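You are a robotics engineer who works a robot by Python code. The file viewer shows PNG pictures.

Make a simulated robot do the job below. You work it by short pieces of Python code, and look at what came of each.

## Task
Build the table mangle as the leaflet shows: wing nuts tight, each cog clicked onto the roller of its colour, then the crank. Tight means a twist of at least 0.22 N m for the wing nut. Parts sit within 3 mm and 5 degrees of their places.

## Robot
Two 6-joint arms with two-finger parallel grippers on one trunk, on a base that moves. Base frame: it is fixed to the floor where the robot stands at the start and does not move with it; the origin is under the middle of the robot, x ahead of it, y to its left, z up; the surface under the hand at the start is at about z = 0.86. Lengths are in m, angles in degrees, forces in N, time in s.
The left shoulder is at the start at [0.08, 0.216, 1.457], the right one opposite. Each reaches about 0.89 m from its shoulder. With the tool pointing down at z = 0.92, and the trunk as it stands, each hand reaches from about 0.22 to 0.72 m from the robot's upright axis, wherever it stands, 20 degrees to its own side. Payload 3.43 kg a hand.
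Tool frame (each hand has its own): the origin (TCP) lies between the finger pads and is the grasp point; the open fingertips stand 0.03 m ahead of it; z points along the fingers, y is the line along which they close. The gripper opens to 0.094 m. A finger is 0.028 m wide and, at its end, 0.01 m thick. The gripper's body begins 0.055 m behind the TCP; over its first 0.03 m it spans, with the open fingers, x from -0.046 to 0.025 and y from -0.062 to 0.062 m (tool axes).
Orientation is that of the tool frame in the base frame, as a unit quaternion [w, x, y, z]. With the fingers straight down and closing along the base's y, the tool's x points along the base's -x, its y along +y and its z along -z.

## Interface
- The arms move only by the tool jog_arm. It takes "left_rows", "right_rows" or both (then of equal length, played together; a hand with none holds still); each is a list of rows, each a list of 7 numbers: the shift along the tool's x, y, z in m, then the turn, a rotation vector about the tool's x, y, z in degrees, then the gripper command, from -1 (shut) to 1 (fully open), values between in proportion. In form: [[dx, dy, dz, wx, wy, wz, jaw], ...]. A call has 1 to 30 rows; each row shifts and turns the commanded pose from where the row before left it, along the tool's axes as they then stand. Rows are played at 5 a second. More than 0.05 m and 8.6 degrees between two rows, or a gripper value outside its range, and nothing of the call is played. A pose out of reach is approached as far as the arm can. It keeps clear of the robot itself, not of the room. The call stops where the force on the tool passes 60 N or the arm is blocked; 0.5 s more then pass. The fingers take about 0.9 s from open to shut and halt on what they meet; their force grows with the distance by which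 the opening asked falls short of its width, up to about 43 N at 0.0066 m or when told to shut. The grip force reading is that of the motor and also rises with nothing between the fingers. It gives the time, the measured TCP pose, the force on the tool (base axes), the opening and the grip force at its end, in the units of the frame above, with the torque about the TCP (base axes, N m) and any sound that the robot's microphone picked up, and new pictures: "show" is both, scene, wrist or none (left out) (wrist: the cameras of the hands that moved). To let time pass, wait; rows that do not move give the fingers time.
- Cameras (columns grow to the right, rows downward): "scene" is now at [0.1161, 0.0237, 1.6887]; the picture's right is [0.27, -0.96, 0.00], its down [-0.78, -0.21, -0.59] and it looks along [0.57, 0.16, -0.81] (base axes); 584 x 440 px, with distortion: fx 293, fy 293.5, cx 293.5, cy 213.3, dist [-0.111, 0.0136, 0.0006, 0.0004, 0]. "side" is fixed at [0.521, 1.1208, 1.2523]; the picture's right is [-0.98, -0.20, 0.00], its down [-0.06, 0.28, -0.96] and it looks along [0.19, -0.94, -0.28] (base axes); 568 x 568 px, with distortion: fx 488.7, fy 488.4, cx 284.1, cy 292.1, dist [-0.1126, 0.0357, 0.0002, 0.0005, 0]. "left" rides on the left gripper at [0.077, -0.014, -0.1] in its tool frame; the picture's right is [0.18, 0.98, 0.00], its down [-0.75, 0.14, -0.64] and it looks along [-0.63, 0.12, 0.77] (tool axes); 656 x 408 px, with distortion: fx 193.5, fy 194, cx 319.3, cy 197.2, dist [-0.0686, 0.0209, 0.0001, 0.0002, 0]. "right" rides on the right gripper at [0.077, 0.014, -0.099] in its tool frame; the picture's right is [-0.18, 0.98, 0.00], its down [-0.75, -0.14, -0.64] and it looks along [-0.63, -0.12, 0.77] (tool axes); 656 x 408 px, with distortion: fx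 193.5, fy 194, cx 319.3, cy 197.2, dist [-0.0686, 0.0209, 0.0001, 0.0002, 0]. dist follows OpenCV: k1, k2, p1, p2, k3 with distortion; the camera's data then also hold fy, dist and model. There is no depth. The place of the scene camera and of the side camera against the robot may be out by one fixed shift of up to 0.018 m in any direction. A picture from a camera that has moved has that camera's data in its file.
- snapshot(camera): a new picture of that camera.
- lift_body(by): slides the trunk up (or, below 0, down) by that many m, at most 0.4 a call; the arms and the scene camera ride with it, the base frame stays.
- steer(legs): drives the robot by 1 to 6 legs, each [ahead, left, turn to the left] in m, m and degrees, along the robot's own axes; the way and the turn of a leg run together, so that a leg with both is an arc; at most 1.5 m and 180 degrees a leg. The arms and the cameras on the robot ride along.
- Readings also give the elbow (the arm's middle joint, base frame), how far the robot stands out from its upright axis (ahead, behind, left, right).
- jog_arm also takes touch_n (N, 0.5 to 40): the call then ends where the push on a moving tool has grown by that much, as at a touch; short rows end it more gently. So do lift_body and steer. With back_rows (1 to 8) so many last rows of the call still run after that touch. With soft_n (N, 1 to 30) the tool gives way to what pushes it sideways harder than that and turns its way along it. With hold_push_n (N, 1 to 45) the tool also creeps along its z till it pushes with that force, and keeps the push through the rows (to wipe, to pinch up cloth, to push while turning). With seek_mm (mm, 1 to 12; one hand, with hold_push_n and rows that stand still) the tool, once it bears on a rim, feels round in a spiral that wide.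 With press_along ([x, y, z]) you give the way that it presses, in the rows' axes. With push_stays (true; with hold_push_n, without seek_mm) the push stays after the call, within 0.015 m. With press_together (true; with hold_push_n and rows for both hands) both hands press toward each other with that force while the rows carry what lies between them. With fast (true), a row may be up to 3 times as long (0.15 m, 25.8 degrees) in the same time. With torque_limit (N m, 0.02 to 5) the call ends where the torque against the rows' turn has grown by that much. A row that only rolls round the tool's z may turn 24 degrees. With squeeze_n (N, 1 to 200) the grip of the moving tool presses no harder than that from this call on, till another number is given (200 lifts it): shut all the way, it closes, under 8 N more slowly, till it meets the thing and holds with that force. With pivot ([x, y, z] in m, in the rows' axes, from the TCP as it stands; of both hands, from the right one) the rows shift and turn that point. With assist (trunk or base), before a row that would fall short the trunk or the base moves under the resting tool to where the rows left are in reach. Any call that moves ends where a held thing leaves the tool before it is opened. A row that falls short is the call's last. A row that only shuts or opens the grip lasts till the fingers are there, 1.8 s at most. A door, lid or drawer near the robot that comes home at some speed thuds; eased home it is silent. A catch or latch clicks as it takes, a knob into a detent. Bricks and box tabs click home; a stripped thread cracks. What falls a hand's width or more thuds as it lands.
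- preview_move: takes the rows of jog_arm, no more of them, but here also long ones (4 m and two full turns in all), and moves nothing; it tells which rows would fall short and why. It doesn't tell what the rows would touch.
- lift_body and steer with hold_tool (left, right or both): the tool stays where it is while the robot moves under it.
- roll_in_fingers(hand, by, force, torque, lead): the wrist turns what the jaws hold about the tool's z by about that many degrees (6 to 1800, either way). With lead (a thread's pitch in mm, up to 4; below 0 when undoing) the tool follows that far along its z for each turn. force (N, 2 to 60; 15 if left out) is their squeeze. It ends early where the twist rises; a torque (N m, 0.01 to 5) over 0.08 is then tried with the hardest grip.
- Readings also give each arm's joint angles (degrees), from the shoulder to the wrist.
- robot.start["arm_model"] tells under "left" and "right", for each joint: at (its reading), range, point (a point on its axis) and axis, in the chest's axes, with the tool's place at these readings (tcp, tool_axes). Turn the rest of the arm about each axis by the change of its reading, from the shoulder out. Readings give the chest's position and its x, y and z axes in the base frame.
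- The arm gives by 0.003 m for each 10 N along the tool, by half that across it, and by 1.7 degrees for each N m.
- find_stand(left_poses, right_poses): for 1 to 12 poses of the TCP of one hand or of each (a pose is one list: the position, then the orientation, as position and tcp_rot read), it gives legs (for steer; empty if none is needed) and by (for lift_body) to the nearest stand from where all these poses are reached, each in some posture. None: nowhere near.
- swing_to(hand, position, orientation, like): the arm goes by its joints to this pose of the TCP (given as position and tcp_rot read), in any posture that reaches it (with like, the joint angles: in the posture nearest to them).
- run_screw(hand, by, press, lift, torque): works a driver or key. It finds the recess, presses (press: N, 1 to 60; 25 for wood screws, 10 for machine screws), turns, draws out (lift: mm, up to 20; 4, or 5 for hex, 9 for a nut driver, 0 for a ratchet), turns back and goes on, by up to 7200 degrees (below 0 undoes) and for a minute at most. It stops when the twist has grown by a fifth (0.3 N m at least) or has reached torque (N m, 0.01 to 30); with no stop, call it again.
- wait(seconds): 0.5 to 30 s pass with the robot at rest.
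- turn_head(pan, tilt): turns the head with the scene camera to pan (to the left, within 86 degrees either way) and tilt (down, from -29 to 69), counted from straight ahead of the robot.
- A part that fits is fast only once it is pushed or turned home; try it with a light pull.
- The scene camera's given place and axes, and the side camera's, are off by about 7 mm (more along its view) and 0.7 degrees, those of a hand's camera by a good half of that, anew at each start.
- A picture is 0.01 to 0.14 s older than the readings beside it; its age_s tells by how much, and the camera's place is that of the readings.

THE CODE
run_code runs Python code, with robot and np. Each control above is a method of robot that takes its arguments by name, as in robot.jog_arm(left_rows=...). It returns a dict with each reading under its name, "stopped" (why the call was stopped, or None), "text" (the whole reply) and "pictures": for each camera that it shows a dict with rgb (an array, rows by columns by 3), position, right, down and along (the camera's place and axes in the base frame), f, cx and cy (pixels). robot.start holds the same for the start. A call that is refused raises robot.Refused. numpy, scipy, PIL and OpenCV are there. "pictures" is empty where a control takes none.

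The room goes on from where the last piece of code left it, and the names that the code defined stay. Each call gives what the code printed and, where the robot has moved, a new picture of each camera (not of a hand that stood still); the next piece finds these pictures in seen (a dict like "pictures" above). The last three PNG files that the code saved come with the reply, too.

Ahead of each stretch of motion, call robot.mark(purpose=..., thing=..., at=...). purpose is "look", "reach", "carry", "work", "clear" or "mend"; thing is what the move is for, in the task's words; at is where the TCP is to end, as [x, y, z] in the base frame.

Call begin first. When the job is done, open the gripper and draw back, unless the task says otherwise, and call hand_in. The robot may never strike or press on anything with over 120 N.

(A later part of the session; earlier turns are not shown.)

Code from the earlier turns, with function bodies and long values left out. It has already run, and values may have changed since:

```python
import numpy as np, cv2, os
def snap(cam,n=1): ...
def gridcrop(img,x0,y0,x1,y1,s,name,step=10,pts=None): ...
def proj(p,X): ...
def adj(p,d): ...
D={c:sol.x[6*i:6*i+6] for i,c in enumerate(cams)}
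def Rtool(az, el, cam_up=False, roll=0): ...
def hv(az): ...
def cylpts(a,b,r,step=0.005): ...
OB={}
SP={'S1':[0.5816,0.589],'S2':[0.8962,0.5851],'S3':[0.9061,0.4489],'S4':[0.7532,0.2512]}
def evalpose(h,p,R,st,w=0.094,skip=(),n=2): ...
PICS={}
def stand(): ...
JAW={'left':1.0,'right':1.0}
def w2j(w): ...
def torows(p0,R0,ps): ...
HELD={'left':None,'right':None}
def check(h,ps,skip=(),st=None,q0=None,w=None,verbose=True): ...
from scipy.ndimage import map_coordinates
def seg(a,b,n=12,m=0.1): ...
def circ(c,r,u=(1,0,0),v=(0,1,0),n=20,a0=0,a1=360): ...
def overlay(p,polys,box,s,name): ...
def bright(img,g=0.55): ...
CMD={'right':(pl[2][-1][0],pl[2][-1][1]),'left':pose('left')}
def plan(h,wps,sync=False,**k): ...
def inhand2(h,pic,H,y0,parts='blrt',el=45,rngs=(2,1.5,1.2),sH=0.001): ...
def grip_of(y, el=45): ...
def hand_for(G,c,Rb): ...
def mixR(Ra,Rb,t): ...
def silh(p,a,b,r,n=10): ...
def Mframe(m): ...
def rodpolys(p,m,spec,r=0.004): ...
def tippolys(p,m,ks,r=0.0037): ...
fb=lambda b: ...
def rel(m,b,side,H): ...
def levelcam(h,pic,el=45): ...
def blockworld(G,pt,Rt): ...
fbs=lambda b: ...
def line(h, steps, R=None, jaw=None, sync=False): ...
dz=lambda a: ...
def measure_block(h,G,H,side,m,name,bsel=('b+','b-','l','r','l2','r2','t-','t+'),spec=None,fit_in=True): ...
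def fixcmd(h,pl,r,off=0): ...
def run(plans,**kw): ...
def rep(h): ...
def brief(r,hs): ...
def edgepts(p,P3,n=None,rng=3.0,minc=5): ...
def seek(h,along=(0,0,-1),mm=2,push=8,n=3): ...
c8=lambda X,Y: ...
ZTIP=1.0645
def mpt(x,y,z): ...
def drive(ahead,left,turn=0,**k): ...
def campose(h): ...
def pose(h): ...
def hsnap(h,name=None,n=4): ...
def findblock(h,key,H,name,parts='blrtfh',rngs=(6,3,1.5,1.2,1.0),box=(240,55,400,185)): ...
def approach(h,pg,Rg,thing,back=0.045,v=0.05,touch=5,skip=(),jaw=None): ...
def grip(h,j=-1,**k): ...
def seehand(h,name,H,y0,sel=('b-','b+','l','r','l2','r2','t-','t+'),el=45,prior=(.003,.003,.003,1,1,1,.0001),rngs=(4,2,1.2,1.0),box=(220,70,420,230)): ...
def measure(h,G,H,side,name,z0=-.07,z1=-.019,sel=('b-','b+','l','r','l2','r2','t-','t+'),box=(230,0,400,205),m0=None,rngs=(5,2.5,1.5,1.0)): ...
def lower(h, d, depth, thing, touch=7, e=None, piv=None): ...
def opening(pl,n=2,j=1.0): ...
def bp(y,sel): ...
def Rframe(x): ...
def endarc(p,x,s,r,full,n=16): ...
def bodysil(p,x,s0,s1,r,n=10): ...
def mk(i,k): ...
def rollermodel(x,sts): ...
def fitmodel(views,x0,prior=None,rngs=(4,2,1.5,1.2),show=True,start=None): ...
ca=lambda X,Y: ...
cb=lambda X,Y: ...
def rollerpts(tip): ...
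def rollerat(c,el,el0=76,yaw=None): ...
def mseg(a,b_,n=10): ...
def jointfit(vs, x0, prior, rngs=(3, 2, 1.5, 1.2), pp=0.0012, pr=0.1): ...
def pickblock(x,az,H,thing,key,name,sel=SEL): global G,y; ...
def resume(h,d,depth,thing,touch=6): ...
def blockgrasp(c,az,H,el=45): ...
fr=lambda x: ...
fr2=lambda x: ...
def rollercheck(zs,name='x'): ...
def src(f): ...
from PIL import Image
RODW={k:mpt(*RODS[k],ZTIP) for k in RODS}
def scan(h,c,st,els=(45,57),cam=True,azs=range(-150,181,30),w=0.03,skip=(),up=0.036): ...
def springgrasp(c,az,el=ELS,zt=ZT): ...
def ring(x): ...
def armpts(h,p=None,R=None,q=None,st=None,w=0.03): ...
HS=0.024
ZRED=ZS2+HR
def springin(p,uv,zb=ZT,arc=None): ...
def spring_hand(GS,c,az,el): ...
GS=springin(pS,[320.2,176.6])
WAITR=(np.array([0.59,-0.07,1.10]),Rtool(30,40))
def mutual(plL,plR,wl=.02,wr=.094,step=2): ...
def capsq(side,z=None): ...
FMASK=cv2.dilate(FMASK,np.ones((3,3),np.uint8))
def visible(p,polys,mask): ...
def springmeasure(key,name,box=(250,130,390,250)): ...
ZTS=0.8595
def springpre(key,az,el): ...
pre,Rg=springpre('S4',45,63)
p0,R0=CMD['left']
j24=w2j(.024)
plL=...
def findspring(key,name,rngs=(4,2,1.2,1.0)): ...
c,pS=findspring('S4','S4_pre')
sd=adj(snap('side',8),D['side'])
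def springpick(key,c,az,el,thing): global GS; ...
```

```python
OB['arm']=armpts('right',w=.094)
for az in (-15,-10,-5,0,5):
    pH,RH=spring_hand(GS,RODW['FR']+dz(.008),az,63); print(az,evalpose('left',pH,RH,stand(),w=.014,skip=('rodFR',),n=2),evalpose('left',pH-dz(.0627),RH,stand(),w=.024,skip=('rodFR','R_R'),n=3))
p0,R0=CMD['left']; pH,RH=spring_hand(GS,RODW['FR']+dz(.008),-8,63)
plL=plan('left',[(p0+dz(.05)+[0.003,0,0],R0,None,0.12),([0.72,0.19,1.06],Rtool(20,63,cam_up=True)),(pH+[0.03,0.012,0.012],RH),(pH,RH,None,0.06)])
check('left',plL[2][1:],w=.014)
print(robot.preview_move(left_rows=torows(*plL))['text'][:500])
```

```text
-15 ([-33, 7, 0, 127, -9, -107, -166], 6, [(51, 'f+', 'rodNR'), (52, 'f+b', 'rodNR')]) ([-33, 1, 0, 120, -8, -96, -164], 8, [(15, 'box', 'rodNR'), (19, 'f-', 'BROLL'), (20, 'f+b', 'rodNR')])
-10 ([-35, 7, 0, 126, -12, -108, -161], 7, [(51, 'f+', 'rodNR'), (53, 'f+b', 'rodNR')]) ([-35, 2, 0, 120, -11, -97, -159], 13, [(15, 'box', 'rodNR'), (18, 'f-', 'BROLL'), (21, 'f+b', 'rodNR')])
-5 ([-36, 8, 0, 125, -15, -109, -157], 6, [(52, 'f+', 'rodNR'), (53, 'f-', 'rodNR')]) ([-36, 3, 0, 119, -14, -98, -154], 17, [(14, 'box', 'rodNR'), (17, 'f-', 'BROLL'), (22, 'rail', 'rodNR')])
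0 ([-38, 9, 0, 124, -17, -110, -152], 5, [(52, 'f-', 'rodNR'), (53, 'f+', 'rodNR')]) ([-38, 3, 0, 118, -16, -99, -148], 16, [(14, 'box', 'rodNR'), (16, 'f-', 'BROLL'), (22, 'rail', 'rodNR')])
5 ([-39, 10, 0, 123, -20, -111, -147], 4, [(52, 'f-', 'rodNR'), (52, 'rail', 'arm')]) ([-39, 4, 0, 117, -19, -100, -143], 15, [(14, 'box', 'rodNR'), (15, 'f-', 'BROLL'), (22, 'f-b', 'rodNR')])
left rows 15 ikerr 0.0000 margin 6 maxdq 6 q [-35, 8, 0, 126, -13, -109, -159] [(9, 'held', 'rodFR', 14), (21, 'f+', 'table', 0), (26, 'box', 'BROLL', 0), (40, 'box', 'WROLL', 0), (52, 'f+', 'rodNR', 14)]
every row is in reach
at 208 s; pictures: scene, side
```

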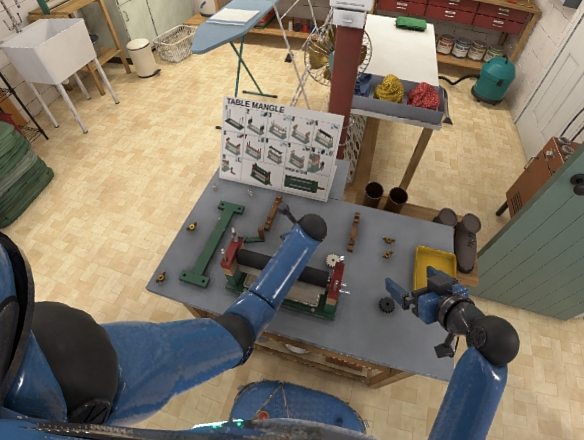

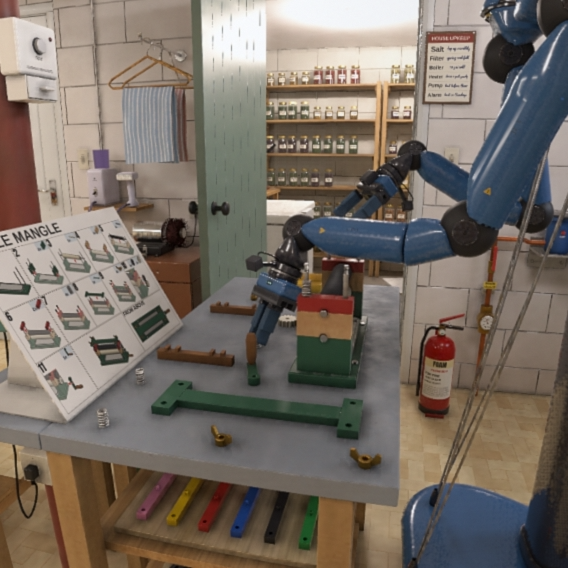

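```python
plL=plan('left',[(p0+dz(.05)+[0.003,0,0],R0,None,0.12),([0.72,0.19,1.06],Rtool(20,63,cam_up=True)),(pH+[0.03,0.012,0.012],RH),(pH,RH,None,0.06)],sync=True)
robot.mark(purpose='carry',thing='second spring',at=pH.tolist())
r=run({'left':plL})
def others(key,d,s=12):
    sd=adj(snap('side',8),D['side']); pr=hsnap('right',n=8); ims=[]
    for q,hw in ((sd,20),(pr,28)):
        u=np.round(proj(q,[RODW[key]])[0]).astype(int); k=560//(2*hw)
        gridcrop(bright(q['rgb'],.8),u[0]-hw,u[1]-hw,u[0]+hw,u[1]+hw,k,'t.png',step=5,pts=proj(q,[RODW[key],RODW[key]+d,RODW[key]-dz(.03)])); ims.append(np.array(Image.open('t.png')))
        a=proj(q,[RODW[key],RODW[key]+[.001,0,0],RODW[key]+[0,.001,0]]); print('px per mm x',(a[1]-a[0]).round(2),'y',(a[2]-a[0]).round(2))
    import os; os.remove('t.png')
    Image.fromarray(np.hstack(ims)).save('b.png')
try: d=springmeasure('FR','S4_over')
except Exception as ex: print(ex); pt,Rt=pose('left'); d=pt+Rt@GS[0]-RODW['FR']
pt,Rt=pose('left'); print('by pose alone',((pt+Rt@GS[0]-RODW['FR'])*1000).round(2))
others('FR',d)
```

```text
left p [0.6198, 0.0955, 1.1106] F [0.4, -0.3, -0.5] T [0.02, -0.02, 0.02] w 0.0137 gf 16.9 q [-35.7, 8.0, 0.0, 125.4, -13.2, -108.9, -159.1]
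t 211.4 stopped None chest [0.1694, 0.0901, 1.4557] {}
   left cam [0.6204 0.0957 1.1111] err mm [ 1.   0.6 -0.2] rot [0.23 0.34 0.35]
fit [ 0.0016 -0.    ] n 3 med res px 0.19 sd [0.0002 0.002 ]
spring bottom - rod tip mm [-0.77  0.82  7.76] tilt [ 0.34 -0.23]
by pose alone [0.81 0.78 7.76]
px per mm x [-0.46 -0.02] y [-0.05  0.08]
px per mm x [-0.7   0.24] y [ 0.54 -0.02]
at 211 s; pictures: scene, left, side, a.png, b.png
```

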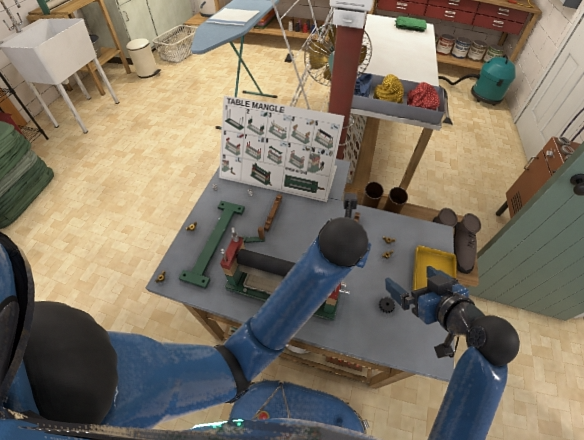

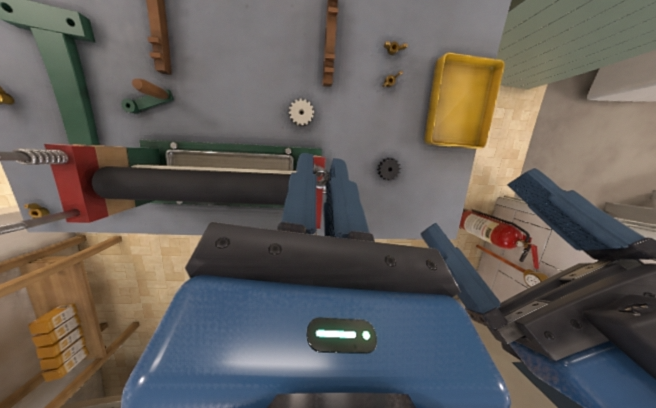

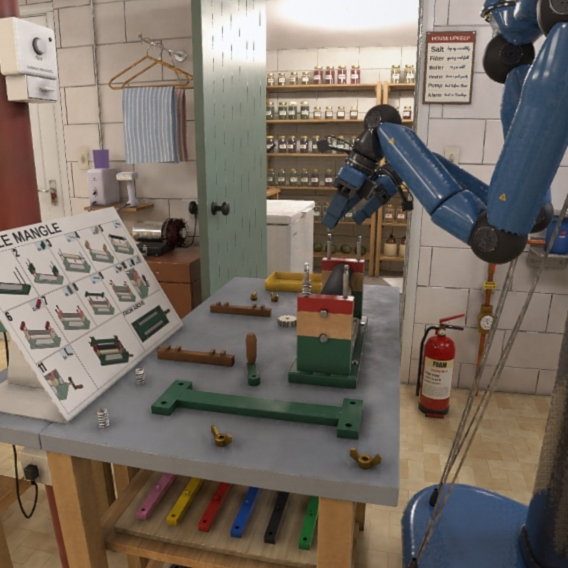

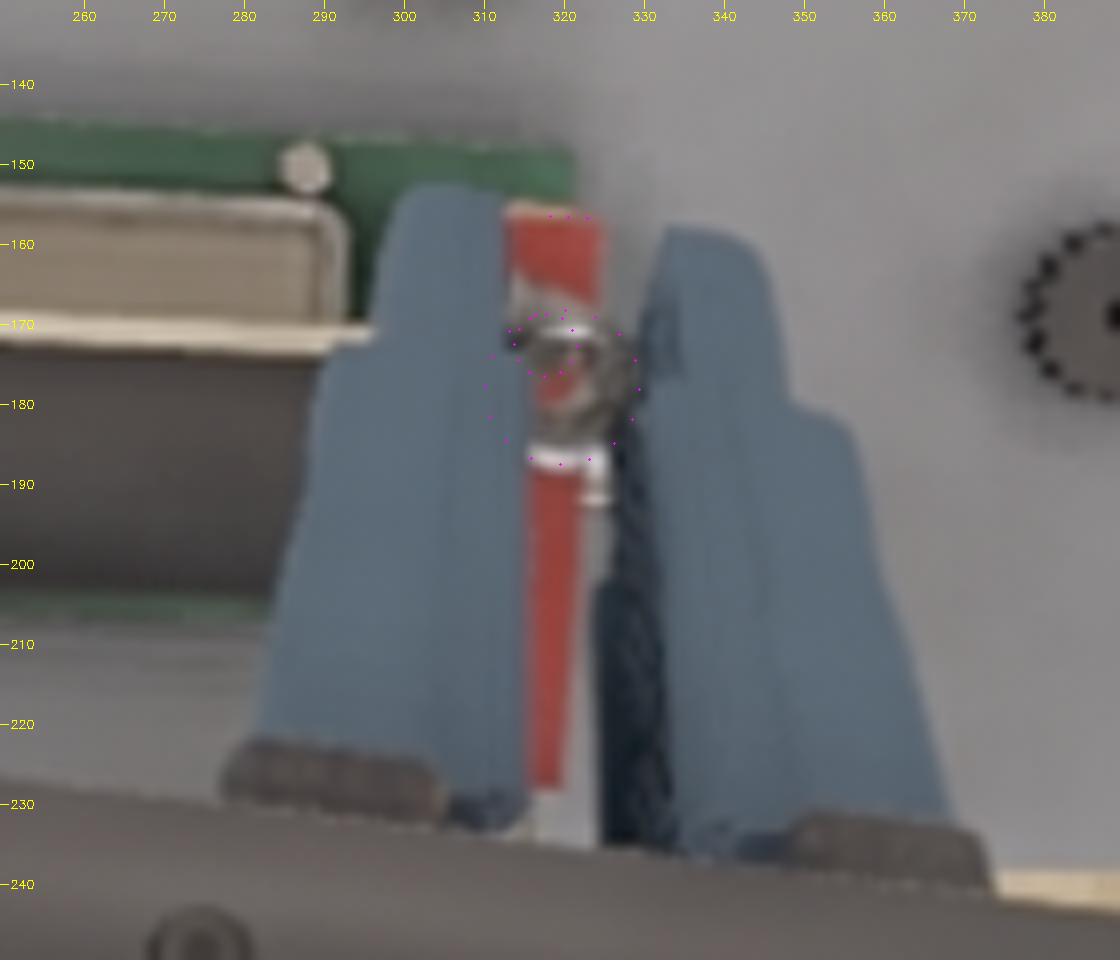

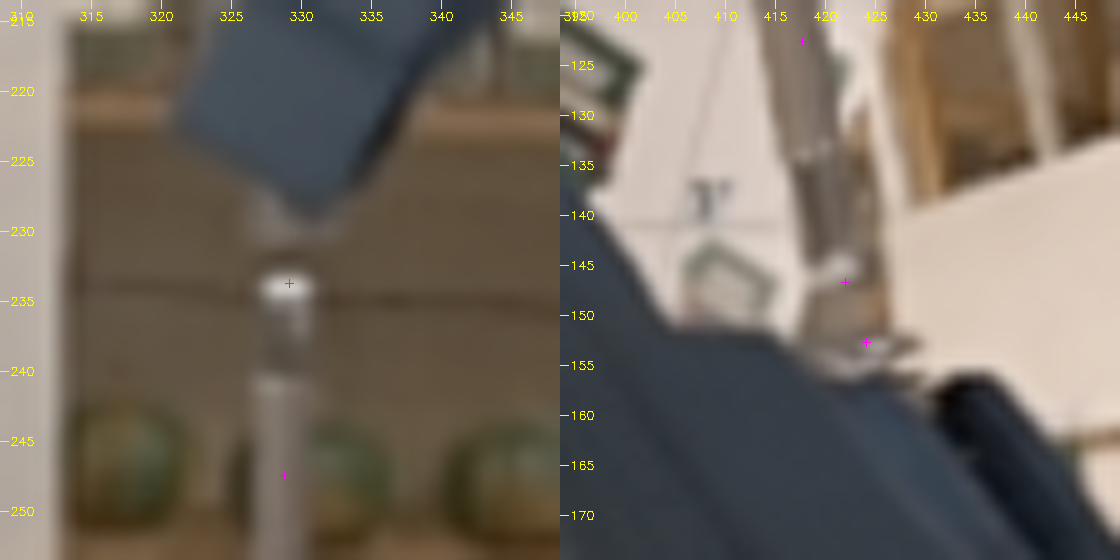

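```python
FM2=FMASK.copy(); cv2.fillPoly(FM2,[np.array([(317,191),(324,194),(323,232),(317,232)],np.int32)],0); cv2.fillPoly(FM2,[np.array([(315,150),(330,150),(329,164),(315,164)],np.int32)],0)
def capsq2(side,z=None): 
    z=ZRED if z is None else z; y0=.14*side
    return [mseg((-.045,y0-.012,z),(.045,y0-.012,z),50),mseg((-.045,y0+.012,z),(.045,y0+.012,z),50),seg(mpt(-.045,y0-.012,z),mpt(-.045,y0+.012,z),20,.06),seg(mpt(.045,y0-.012,z),mpt(.045,y0+.012,z),20,.06)]
def springmeasure(key,name,box=(250,130,390,250),new=True):
    p=hsnap('left',name,n=6) if new else adj(PICS[name],D['left']); side=1 if key[1]=='L' else -1; other={'N':'F','F':'N'}[key[0]]+key[1]
    v=RODW[other]-p['position']; a=np.degrees(np.arctan2(v[1],v[0]))
    base=visible(p,capsq2(side)+[circ(RODW[other],.0035,n=14,a0=a-90,a1=a+90)],FM2)
    f=lambda x:[P+[x[0],x[1],0] for P in base]
    x=fitmodel([(p,f)],np.zeros(2),np.array([.002,.002]),rngs=(2.5,1.5,1.0))
    pt,Rt=pose('left'); b=pt+Rt@GS[0]; rod=RODW[key]+[x[0],x[1],0]; d=b-rod
    pb=dict(p); pb['rgb']=bright(p['rgb'],.7); overlay(pb,f(x)+[circ(rod,.0035,n=12),circ(b+Rt@GS[1]*(HS-.001),.0072,n=16)],box,8,'a.png')
    print('spring bottom - rod tip mm',(d*1000).round(2),'by pose alone',((b-RODW[key])*1000).round(2),'tilt',np.degrees(Rt@GS[1])[:2].round(2)); return d
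d=springmeasure('FR','S4_over',new=False)
```

```text
fit [0.0017 0.0006] n 40 med res px 0.10 sd [0.0001 0.0001]
spring bottom - rod tip mm [-0.86  0.21  7.76] by pose alone [0.81 0.78 7.76] tilt [ 0.34 -0.23]
at 211 s; pictures: a.png
```

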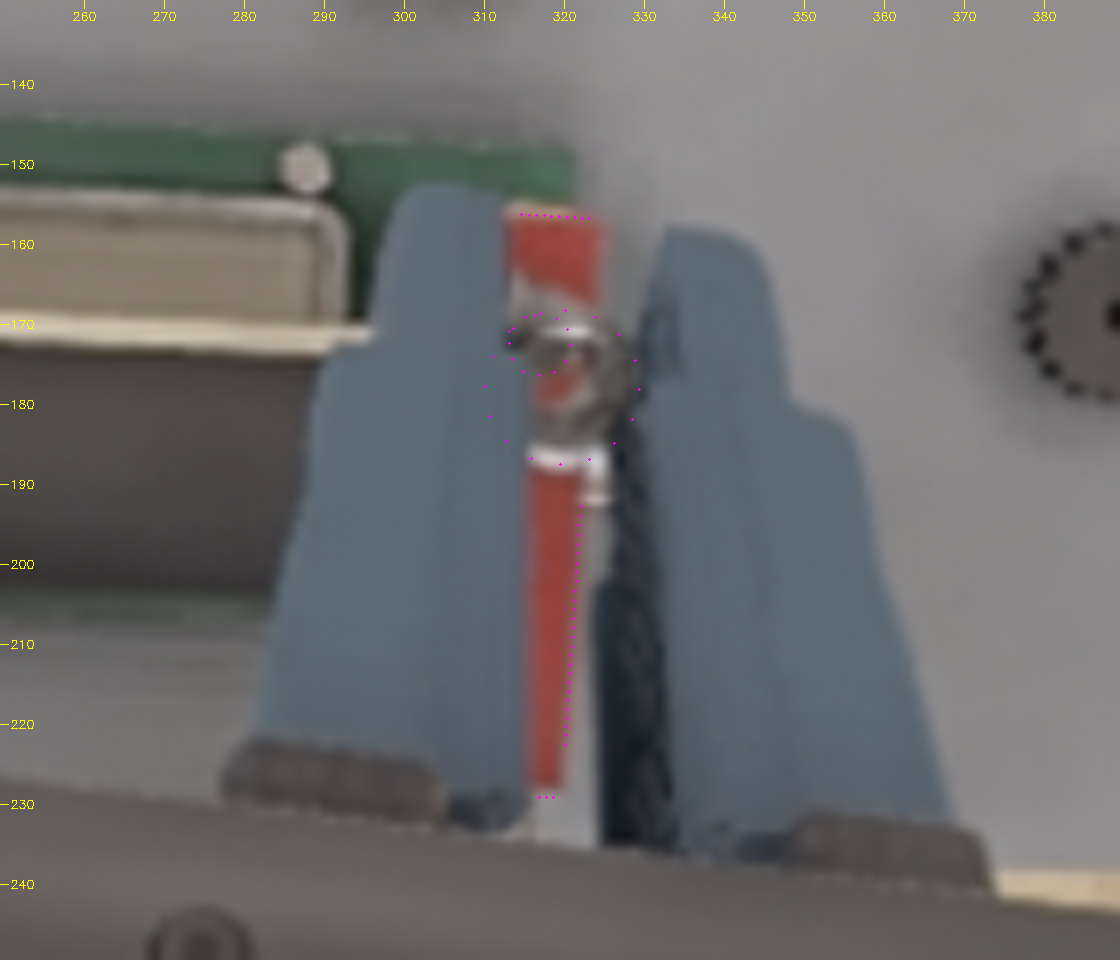

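```python
r=lower('left',np.array([-.0012,.0002,.0078]),ZTIP-ZRED,'second spring',touch=4)
pS=hsnap('left','S4_seat',n=4); gridcrop(bright(pS['rgb'],.7),270,140,370,220,8,'a.png')
others('FR',np.array([0,0,-.0547]))
```

```text
left p [0.6195, 0.0944, 1.0881] F [-0.2, -0.1, -0.2] T [-0.04, 0.03, 0.01] w 0.0137 gf 17.0 q [-35.7, 6.1, 0.0, 123.1, -12.8, -104.9, -158.1]
t 214.2 stopped stopped in row 12 (left hand): the force on the tool changed by as much as was asked; the commanded pose now lies on the row's line, as far along as the tool got chest [0.1695, 0.0901, 1.4556] {}
   left cam [0.6209 0.0944 1.0887] err mm [ 0.4 -0.5  0. ] rot [0.2  0.46 0.36]
below tips mm 14.6 of 54.699999999999974
px per mm x [-0.46 -0.02] y [-0.05  0.08]
px per mm x [-0.7   0.24] y [ 0.54 -0.02]
at 214 s; pictures: scene, left, side, a.png, b.png
```

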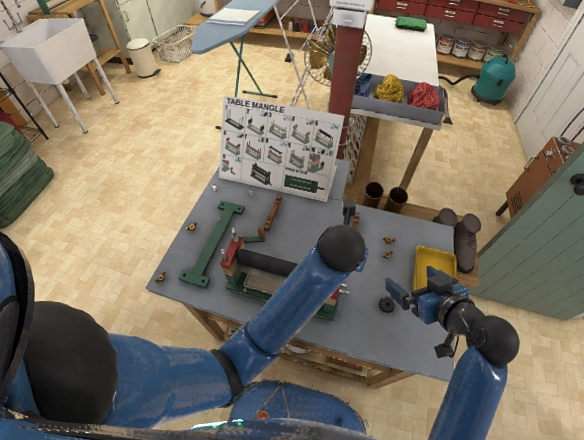

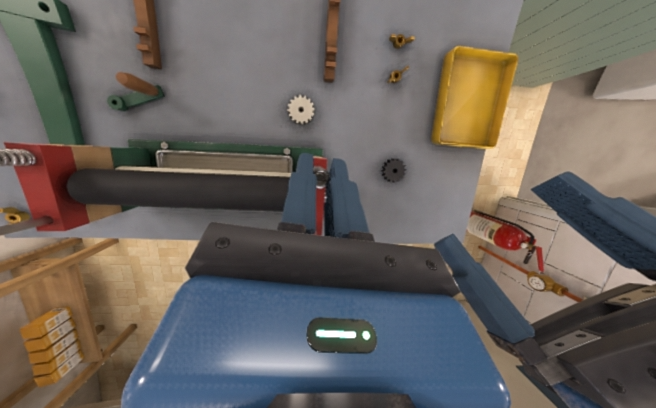

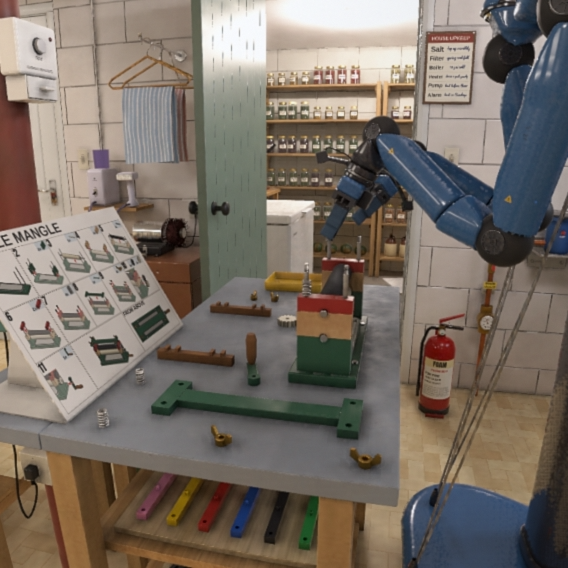

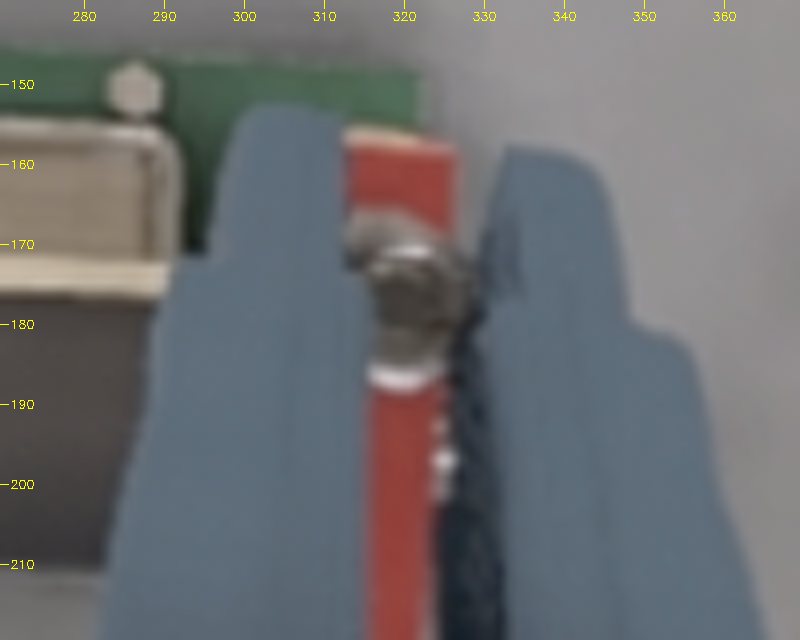

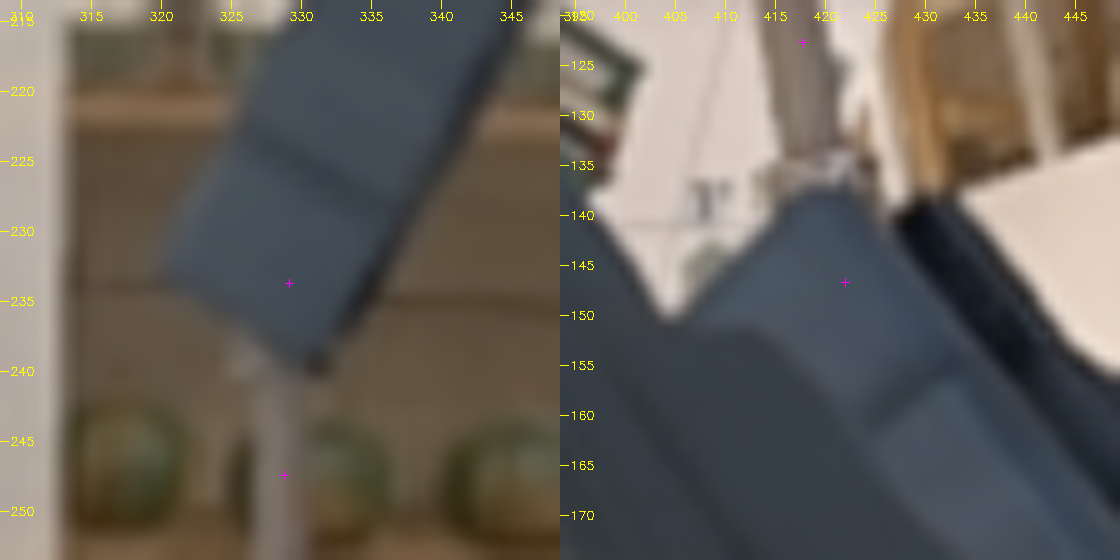

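```python
d=springmeasure('FR','S4_t1')
```

```text
fit [ 0.0008 -0.0002] n 40 med res px 0.24 sd [0.0001 0.0001]
spring bottom - rod tip mm [  0.47  -0.24 -14.68] by pose alone [  1.26  -0.49 -14.68] tilt [ 0.46 -0.2 ]
at 214 s; pictures: a.png
```

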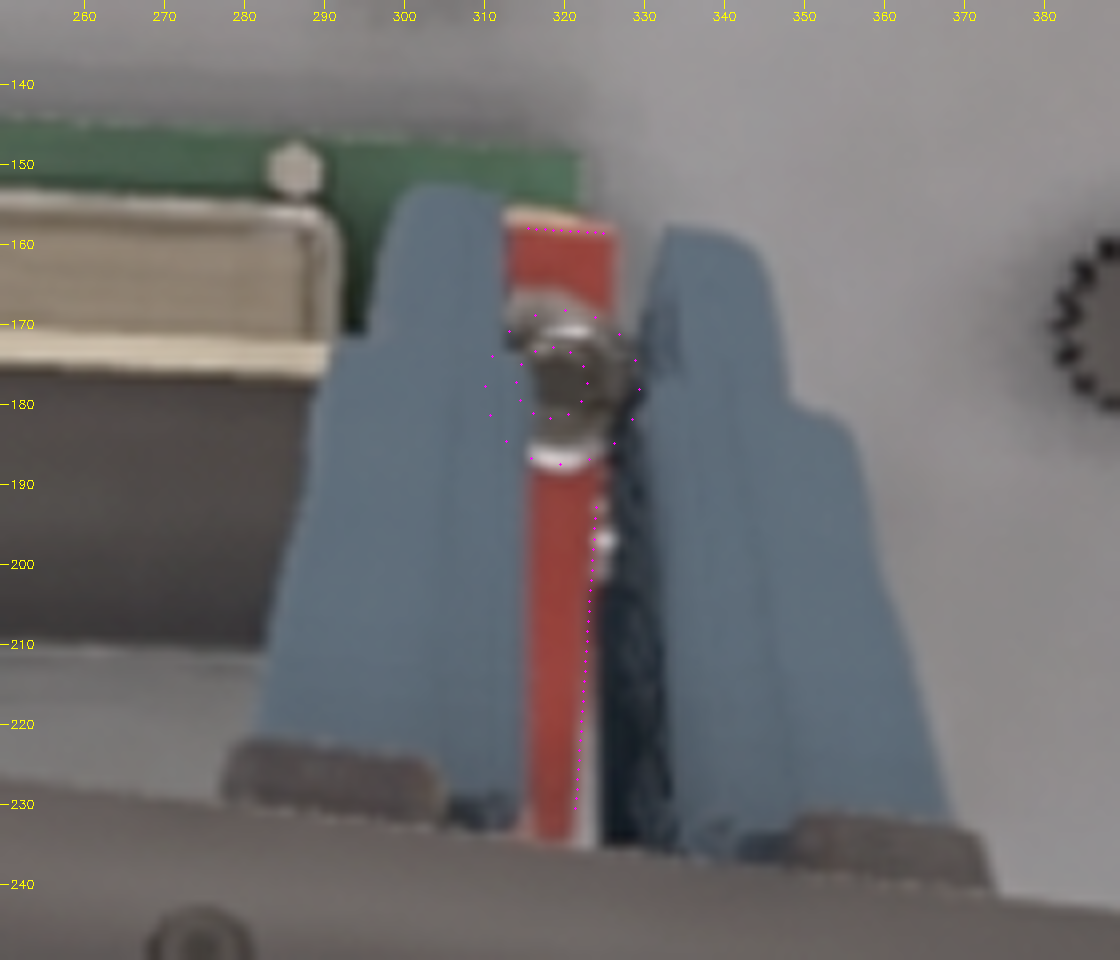

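```python
r=resume('left',np.array([.0008,-.0003,-.0146]),ZTIP-ZRED,'second spring',touch=4)
pS=hsnap('left','S4_seat',n=4); gridcrop(bright(pS['rgb'],.7),270,140,370,220,8,'a.png')
```

```text
left p [0.6198, 0.0946, 1.0901] F [-0.1, -1.0, -0.8] T [-0.01, -0.03, -0.01] w 0.0137 gf 16.8 q [-35.7, 5.9, 0.0, 123.4, -12.9, -104.7, -158.0]
t 215.8 stopped stopped in row 5 (left hand): the force on the tool changed by as much as was asked; the commanded pose now lies on the row's line, as far along as the tool got chest [0.1696, 0.0901, 1.4557] {}
   left cam [0.6204 0.0951 1.0899] err mm [ 0.6 -0.1  0. ] rot [0.1  0.19 0.38]
below tips mm 13.4 of 54.699999999999974
at 216 s; pictures: scene, side, a.png
```

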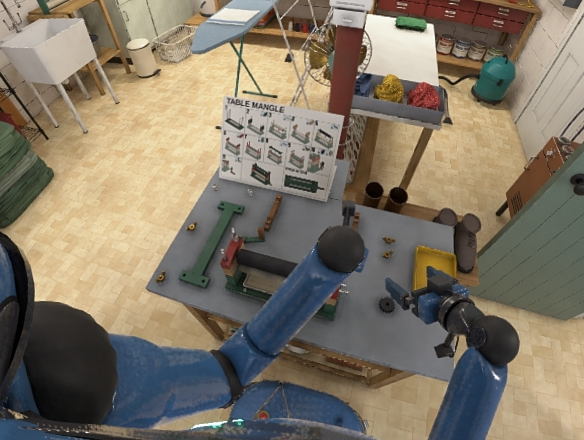

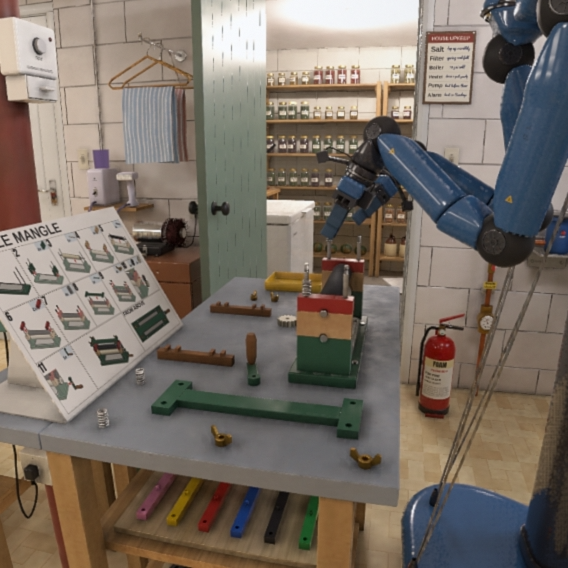

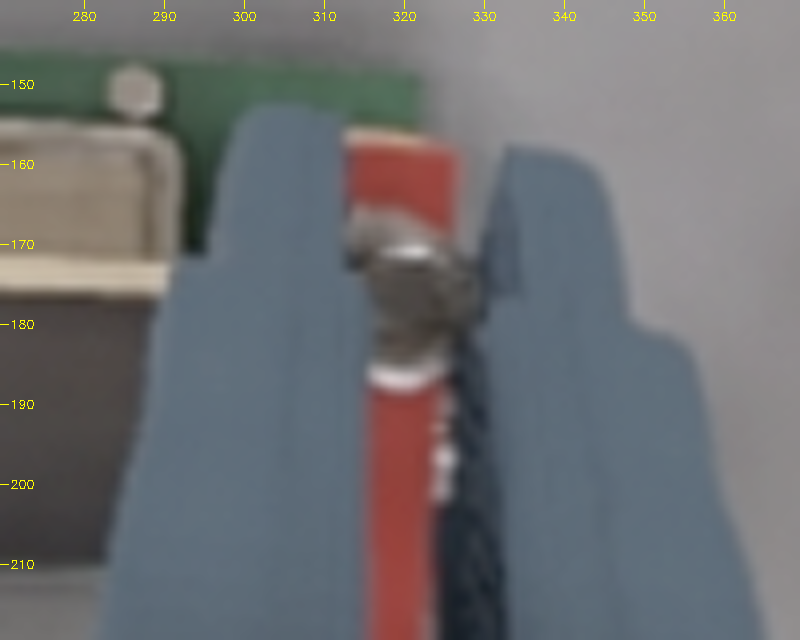

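```python
d=springmeasure('FR','S4_t2')
others('FR',d)
def shift(a,b_,box):
    x0,y0,x1,y1=box; A=a[y0:y1,x0:x1].astype(np.float32).mean(2); B=b_[y0:y1,x0:x1].astype(np.float32).mean(2)
    W=np.eye(2,3,dtype=np.float32); cv2.findTransformECC(A,B,W,cv2.MOTION_TRANSLATION,(3,100,1e-6),None,1); return W[:,2].round(2)
print(shift(PICS['S4_t1']['rgb'],PICS['S4_t2']['rgb'],(150,135,290,215)),shift(PICS['S4_t1']['rgb'],PICS['S4_t2']['rgb'],(270,90,330,130)))
```

```text
fit [0.0009 0.    ] n 40 med res px 0.22 sd [0.0001 0.0001]
spring bottom - rod tip mm [ -0.06   0.1  -13.42] by pose alone [  0.88   0.13 -13.42] tilt [ 0.19 -0.1 ]
px per mm x [-0.46 -0.02] y [-0.05  0.08]
px per mm x [-0.7   0.24] y [ 0.54 -0.02]
[-0.04 -0.06] [-0.02  0.42]
at 216 s; pictures: a.png, b.png
```

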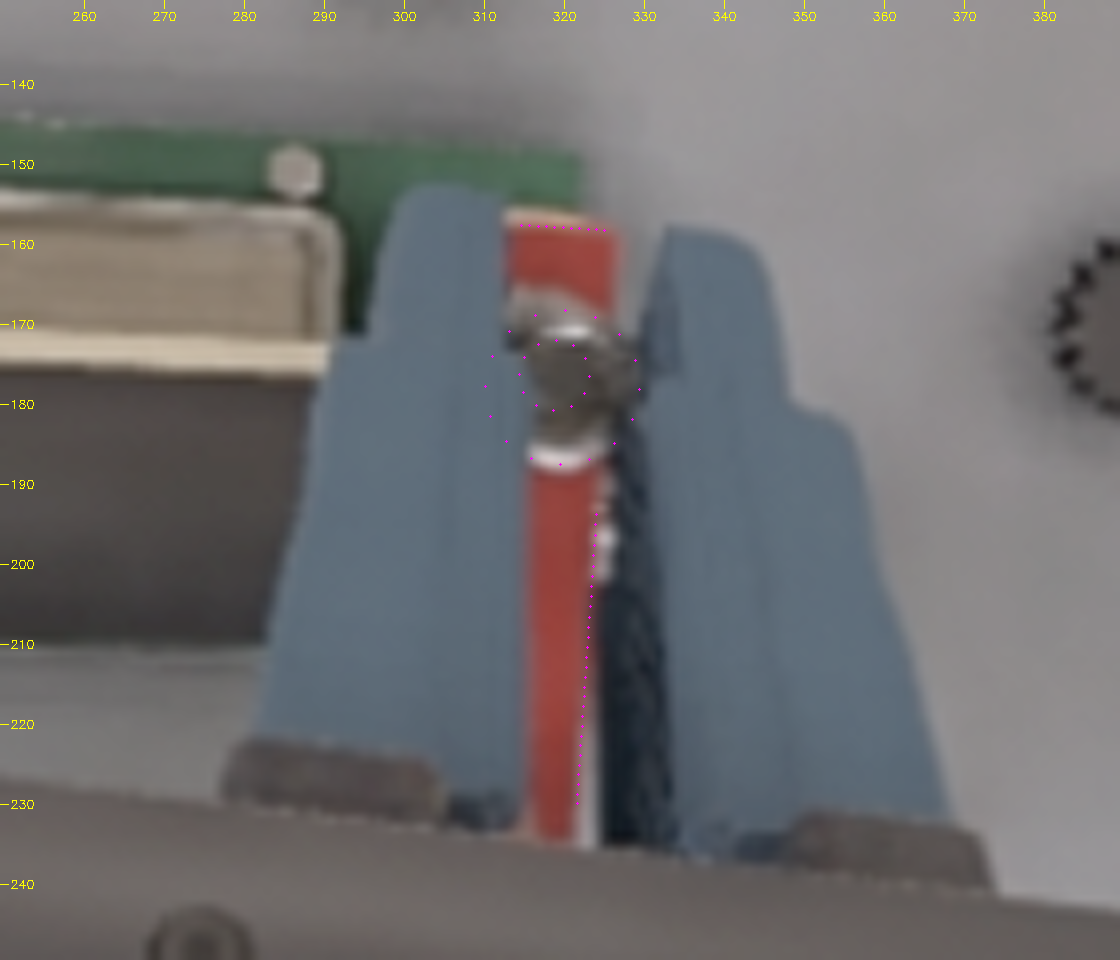

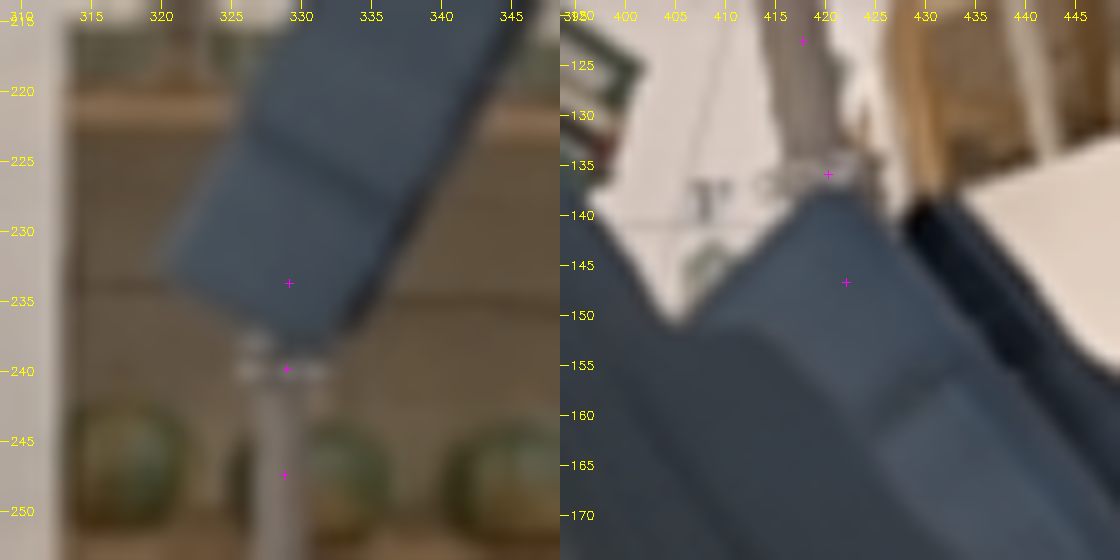

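```python
robot.mark(purpose='work',thing='second spring',at=(pose('left')[0]-dz(.04)).tolist())
z0=pose('left')[0][2]
r=seek('left',mm=1.5,push=6); print(r['text'][:700]); print('sank',z0-pose('left')[0][2])
CMD['left']=(pose('left')[0],CMD['left'][1])
pS=hsnap('left','S4_seat',n=4); gridcrop(bright(pS['rgb'],.7),270,140,370,220,8,'a.png')
```

```text
left p [0.6198, 0.0939, 1.0498] F [-0.2, -4.2, 4.0] T [-0.13, -0.01, -0.05] w 0.0137 gf 17.5 q [-35.4, 2.2, 0.0, 119.5, -12.2, -96.6, -156.8]
t 236.4 stopped None chest [0.1691, 0.0892, 1.4562] {'left_mean force': [0.1, -2.01, 4.81], 'right_mean force': [0.03, -0.06, 0.02], 'the left tool went since the first touch': [-0.0001, 0.0002, -0.0002]}
   left cam [0.6203 0.0948 1.0502] err mm [  0.5  -0.4 -39.7] rot [-0.19 -0.28 -0.02]
time: 236.4
left_position: [0.6198, 0.0939, 1.0498]
left_tcp_rot: [0.018, 0.969, -0.067, 0.238]
left_contact_force: [-0.2, -4.2, 4.0]
left_mean force: [0.1, -2.01, 4.81]
left_torque: [-0.13, -0.01, -0.05]
left_grip_width: 0.0137
left_finger_force: 17.5
left_joint angles: [-35.4, 2.2, 0.0, 119.5, -12.2, -96.6, -156.8]
left_elbow: [0.2902, 0.2751, 1.0956]
right_position: [0.589, -0.0715, 1.0998]
right_tcp_rot: [0.41, -0.235, 0.874, 0.113]
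right_contact_force: [0.6, 0.4, 0.0]
right_mean force: [0.03, -0.06, 0.02]
right_torque: [0.02, 0.01, -0.01]
right_grip_width: 0.0938
right_finger_force: 0.0
right_joint angles: [7.4, -19.9, 0.0, 140.1, 28.8, -78.2, -32.4]
right_elbow: [0.161, -0.1127, 1.1]
l
sank 0.03971325419116267
at 236 s; pictures: scene, left, side, a.png
```

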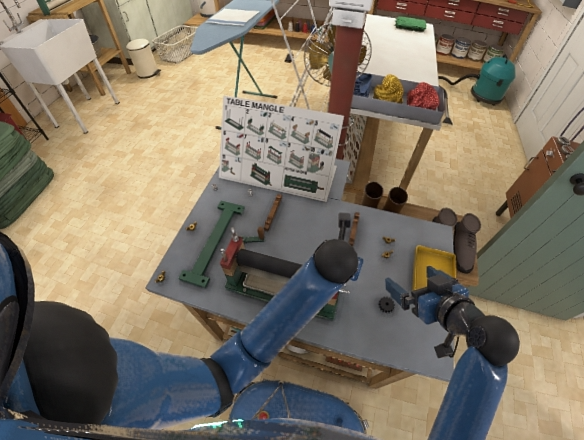

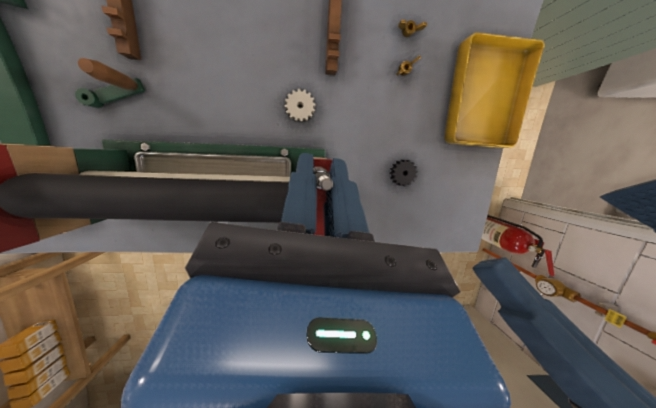

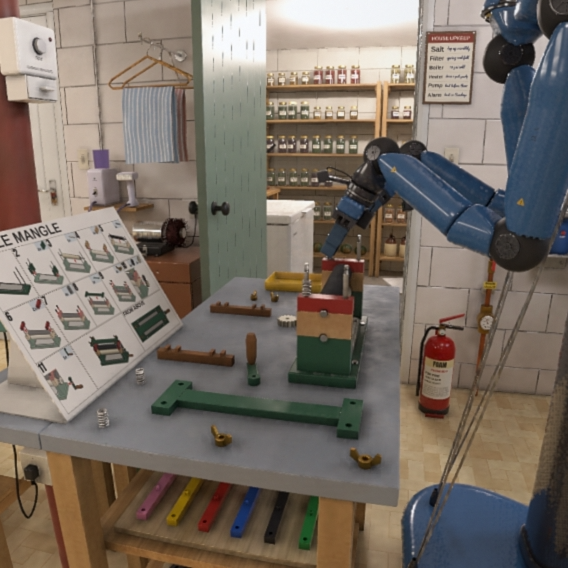

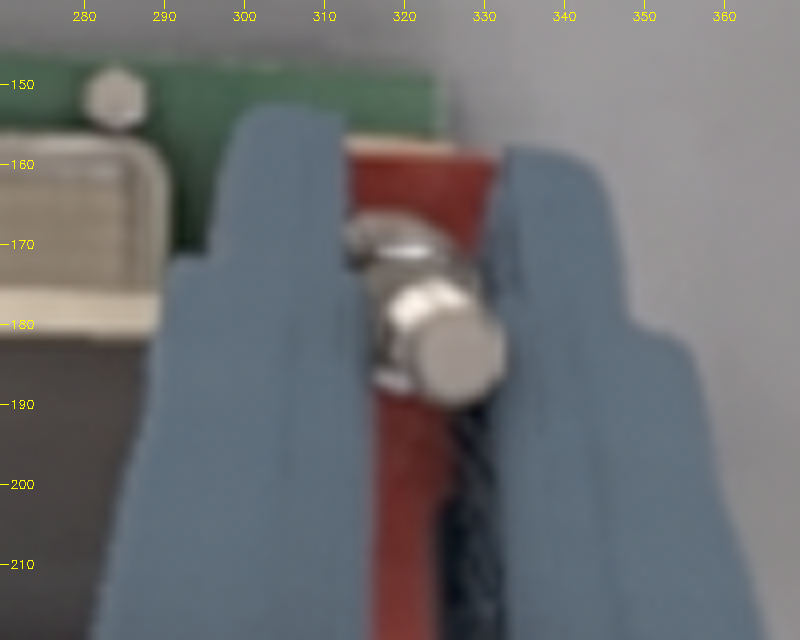

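```python
HELD['left']=None; OB['spFR']=cylpts(mpt(.032,-.14,ZRED),mpt(.032,-.14,ZRED+HS),.007,.004); OB.pop('arm',None)
def ev(h,p,R,st,w=.02,skip=()):
    e=evalpose(h,p,R,st,w=w,skip=skip,n=1)
    return 'X' if e=='unreach' else f'q4 {e[0][3]} q6 {e[0][5]} q7 {e[0][6]} m{e[1]} {e[2][0]}'
for st in [(0.18,0.30,0,1.456),(0.18,0.34,0,1.456),(0.17,0.36,0,1.456)]:
    print('STAND',st)
    for k,el,azs in (('S3',57,(5,15)),('S2',48,(20,30))):
        for az in azs: print('  ',k,az,ev('left',*springgrasp(np.array(SP[k]),az,el),st,w=.032,skip=(k,'table')))
    for k,el,azs in (('NR',57,(-35,-25)),('NL',48,(-15,0))):
        for az in azs:
            pg,Rg=springgrasp(RODW[k],az,el,zt=ZTIP+.008); print('  ',k,az,ev('left',pg,Rg,st,skip=('rod'+k,)),'|',ev('left',pg-dz(.0627),Rg,st,w=.024,skip=('rod'+k,'R_R','R_L')))
    for el in (90,80,72,65): print('   bar',el,'pick',ev('left',(0.688,0.4975,0.893),Rtool(-1,el),st,w=.05,skip=('bar','table')),'| place',ev('left',(0.6007,0.2343,1.105),Rtool(-91.5,el),st,w=.032),'| up',ev('left',(0.6007,0.2343,1.105),Rtool(-91.5,el),st[:3]+(1.509,),w=.032))
    for k in ('NR','FR'): print('   nut',k,ev('left',RODW[k]+dz(.035),Rtool(-50,90),st,skip=('rod'+k,)),'| up',ev('left',RODW[k]+dz(.035),Rtool(-50,90),st[:3]+(1.509,),skip=('rod'+k,)))
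    print('   right wait',ev('right',*WAITR,st,w=.094))
```

```text
STAND (0.18, 0.3, 0, 1.456)
   S3 5 q4 46 q6 -47 q7 -162 m10 (31, 'f+', 'leaflet')
   S3 15 q4 43 q6 -48 q7 -146 m26 (26, 'fore', 'rodFL')
   S2 20 q4 55 q6 -41 q7 -152 m20 (36, 'box', 'bar')
   S2 30 q4 50 q6 -44 q7 -134 m38 (35, 'f+', 'leaflet')
   NR -35 q4 113 q6 -97 q7 -161 m11 (46, 'f-', 'rodFR') | q4 106 q6 -87 q7 -158 m14 (18, 'f-', 'BROLL')
   NR -25 q4 110 q6 -99 q7 -151 m16 (48, 'f-', 'rodFR') | q4 104 q6 -89 q7 -147 m25 (20, 'f-', 'BROLL')
   NL -15 q4 146 q6 -86 q7 -167 m1 (54, 'f-', 'rodFL') | q4 137 q6 -72 q7 -164 m8 (29, 'f-', 'W_L')
   NL 0 q4 143 q6 -93 q7 -148 m4 (56, 'f+', 'rodFL') | q4 135 q6 -81 q7 -142 m12 (26, 'f+', 'BROLL')
   bar 90 pick q4 83 q6 -95 q7 1 m20 (35, 'f+b', 'L2') | place q4 107 q6 -130 q7 -52 m-15 (69, 'f+', 'BROLL') | up q4 102 q6 -121 q7 -52 m-6 (69, 'f+', 'BROLL')
   bar 80 pick q4 90 q6 -86 q7 2 m29 (36, 'f+b', 'L2') | place q4 111 q6 -125 q7 -50 m-10 (67, 'f+', 'BROLL') | up q4 107 q6 -116 q7 -51 m-1 (67, 'f+', 'BROLL')
   bar 72 pick q4 94 q6 -77 q7 2 m38 (37, 'f+b', 'L2') | place q4 114 q6 -120 q7 -49 m-5 (67, 'f+', 'BROLL') | up q4 109 q6 -111 q7 -52 m4 (67, 'f+', 'BROLL')
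   bar 65 pick q4 96 q6 -69 q7 2 m46 (38, 'f+', 'L2') | place q4 115 q6 -115 q7 -48 m0 (66, 'f+', 'BROLL') | up q4 110 q6 -107 q7 -52 m8 (66, 'f+', 'BROLL')
   nut NR q4 88 q6 -121 q7 4 m-6 (36, 'f+', 'rodFR') | up q4 83 q6 -113 q7 4 m2 (36, 'f+', 'rodFR')
   nut FR q4 76 q6 -116 q7 -1 m-1 (36, 'f-', 'rodNR') | up q4 71 q6 -108 q7 -1 m7 (36, 'f-', 'rodNR')
   right wait q4 126 q6 -104 q7 -59 m11 (101, 'f+', 'rodNR')
STAND (0.18, 0.34, 0, 1.456)
   S3 5 q4 43 q6 -46 q7 -156 m16 (31, 'f+', 'leaflet')
   S3 15 q4 38 q6 -48 q7 -139 m33 (27, 'f+', 'leaflet')
   S2 20 q4 55 q6 -42 q7 -146 m26 (36, 'box', 'bar')
   S2 30 q4 50 q6 -46 q7 -128 m44 (35, 'f+', 'leaflet')
   NR -35 q4 105 q6 -95 q7 -158 m14 (46, 'f-', 'rodFR') | q4 99 q6 -85 q7 -155 m17 (18, 'f-', 'BROLL')
   NR -25 q4 103 q6 -97 q7 -148 m18 (48, 'f-', 'rodFR') | q4 96 q6 -88 q7 -144 m27 (20, 'f-', 'BROLL')
   NL -15 q4 143 q6 -89 q7 -160 m4 (54, 'f-', 'rodFL') | q4 134 q6 -76 q7 -156 m13 (29, 'f-', 'W_L')
   NL 0 q4 139 q6 -97 q7 -144 m8 (56, 'f+', 'rodFL') | q4 131 q6 -85 q7 -137 m16 (26, 'f+', 'BROLL')
   bar 90 pick q4 82 q6 -95 q7 7 m20 (35, 'f+b', 'L2') | place q4 101 q6 -127 q7 -48 m-12 (69, 'f+', 'BROLL') | up q4 97 q6 -119 q7 -48 m-4 (69, 'f+', 'BROLL')
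   bar 80 pick q4 89 q6 -86 q7 7 m29 (36, 'f+b', 'L2') | place q4 106 q6 -122 q7 -46 m-7 (67, 'f+', 'BROLL') | up q4 101 q6 -114 q7 -48 m1 (67, 'f+', 'BROLL')
   bar 72 pick q4 93 q6 -77 q7 8 m38 (37, 'f+b', 'L2') | place q4 109 q6 -117 q7 -45 m-2 (67, 'f+', 'BROLL') | up q4 104 q6 -109 q7 -48 m6 (67, 'f+', 'BROLL')
   bar 65 pick q4 96 q6 -69 q7 9 m46 (38, 'f+', 'L2') | place q4 111 q6 -113 q7 -45 m2 (66, 'f+', 'BROLL') | up q4 106 q6 -104 q7 -49 m11 (66, 'f+', 'BROLL')
   nut NR q4 79 q6 -117 q7 6 m-2 (36, 'f+', 'rodFR') | up q4 74 q6 -109 q7 6 m6 (36, 'f+', 'rodFR')
   nut FR q4 66 q6 -111 q7 1 m4 (36, 'f-', 'rodNR') | up q4 60 q6 -103 q7 1 m12 (36, 'f-', 'rodNR')
   right wait q4 121 q6 -106 q7 -62 m9 (101, 'f+', 'rodNR')
STAND (0.17, 0.36, 0, 1.456)
   S3 5 q4 34 q6 -43 q7 -152 m20 (31, 'f+', 'leaflet')
   S3 15 q4 25 q6 -43 q7 -134 m23 (27, 'f+', 'leaflet')
   S2 20 q4 50 q6 -41 q7 -142 m30 (36, 'box', 'bar')
   S2 30 q4 44 q6 -45 q7 -124 m42 (35, 'f+', 'leaflet')
   NR -35 q4 100 q6 -93 q7 -157 m15 (46, 'f-', 'rodFR') | q4 94 q6 -84 q7 -155 m17 (18, 'f-', 'BROLL')
   NR -25 q4 98 q6 -96 q7 -147 m19 (48, 'f-', 'rodFR') | q4 91 q6 -86 q7 -144 m28 (20, 'f-', 'BROLL')
   NL -15 q4 140 q6 -90 q7 -159 m7 (54, 'f-', 'rodFL') | q4 131 q6 -77 q7 -154 m16 (29, 'f-', 'W_L')
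   NL 0 q4 136 q6 -97 q7 -143 m11 (56, 'f+', 'rodFL') | q4 128 q6 -86 q7 -136 m19 (26, 'f+', 'BROLL')
   bar 90 pick q4 79 q6 -94 q7 9 m21 (35, 'f+b', 'L2') | place q4 96 q6 -125 q7 -47 m-10 (69, 'f+', 'BROLL') | up q4 91 q6 -117 q7 -47 m-2 (69, 'f+', 'BROLL')
   bar 80 pick q4 87 q6 -85 q7 10 m30 (36, 'f+b', 'L2') | place q4 101 q6 -120 q7 -46 m-5 (67, 'f+', 'BROLL') | up q4 97 q6 -112 q7 -47 m3 (67, 'f+', 'BROLL')
   bar 72 pick q4 91 q6 -77 q7 11 m38 (37, 'f+b', 'L2') | place q4 105 q6 -116 q7 -45 m-1 (67, 'f+', 'BROLL') | up q4 100 q6 -107 q7 -47 m8 (67, 'f+', 'BROLL')
   bar 65 pick q4 93 q6 -69 q7 12 m46 (38, 'f+', 'L2') | place q4 107 q6 -111 q7 -45 m4 (66, 'f+', 'BROLL') | up q4 102 q6 -103 q7 -48 m12 (66, 'f+', 'BROLL')
   nut NR q4 72 q6 -114 q7 7 m1 (36, 'f+', 'rodFR') | up q4 66 q6 -106 q7 7 m9 (36, 'f+', 'rodFR')
   nut FR q4 58 q6 -107 q7 2 m8 (36, 'f-', 'rodNR') | up q4 51 q6 -99 q7 2 m16 (36, 'f-', 'rodNR')
   right wait q4 117 q6 -106 q7 -62 m9 (101, 'f+', 'rodNR')
at 236 s; pictures: none, as the robot has not moved
```

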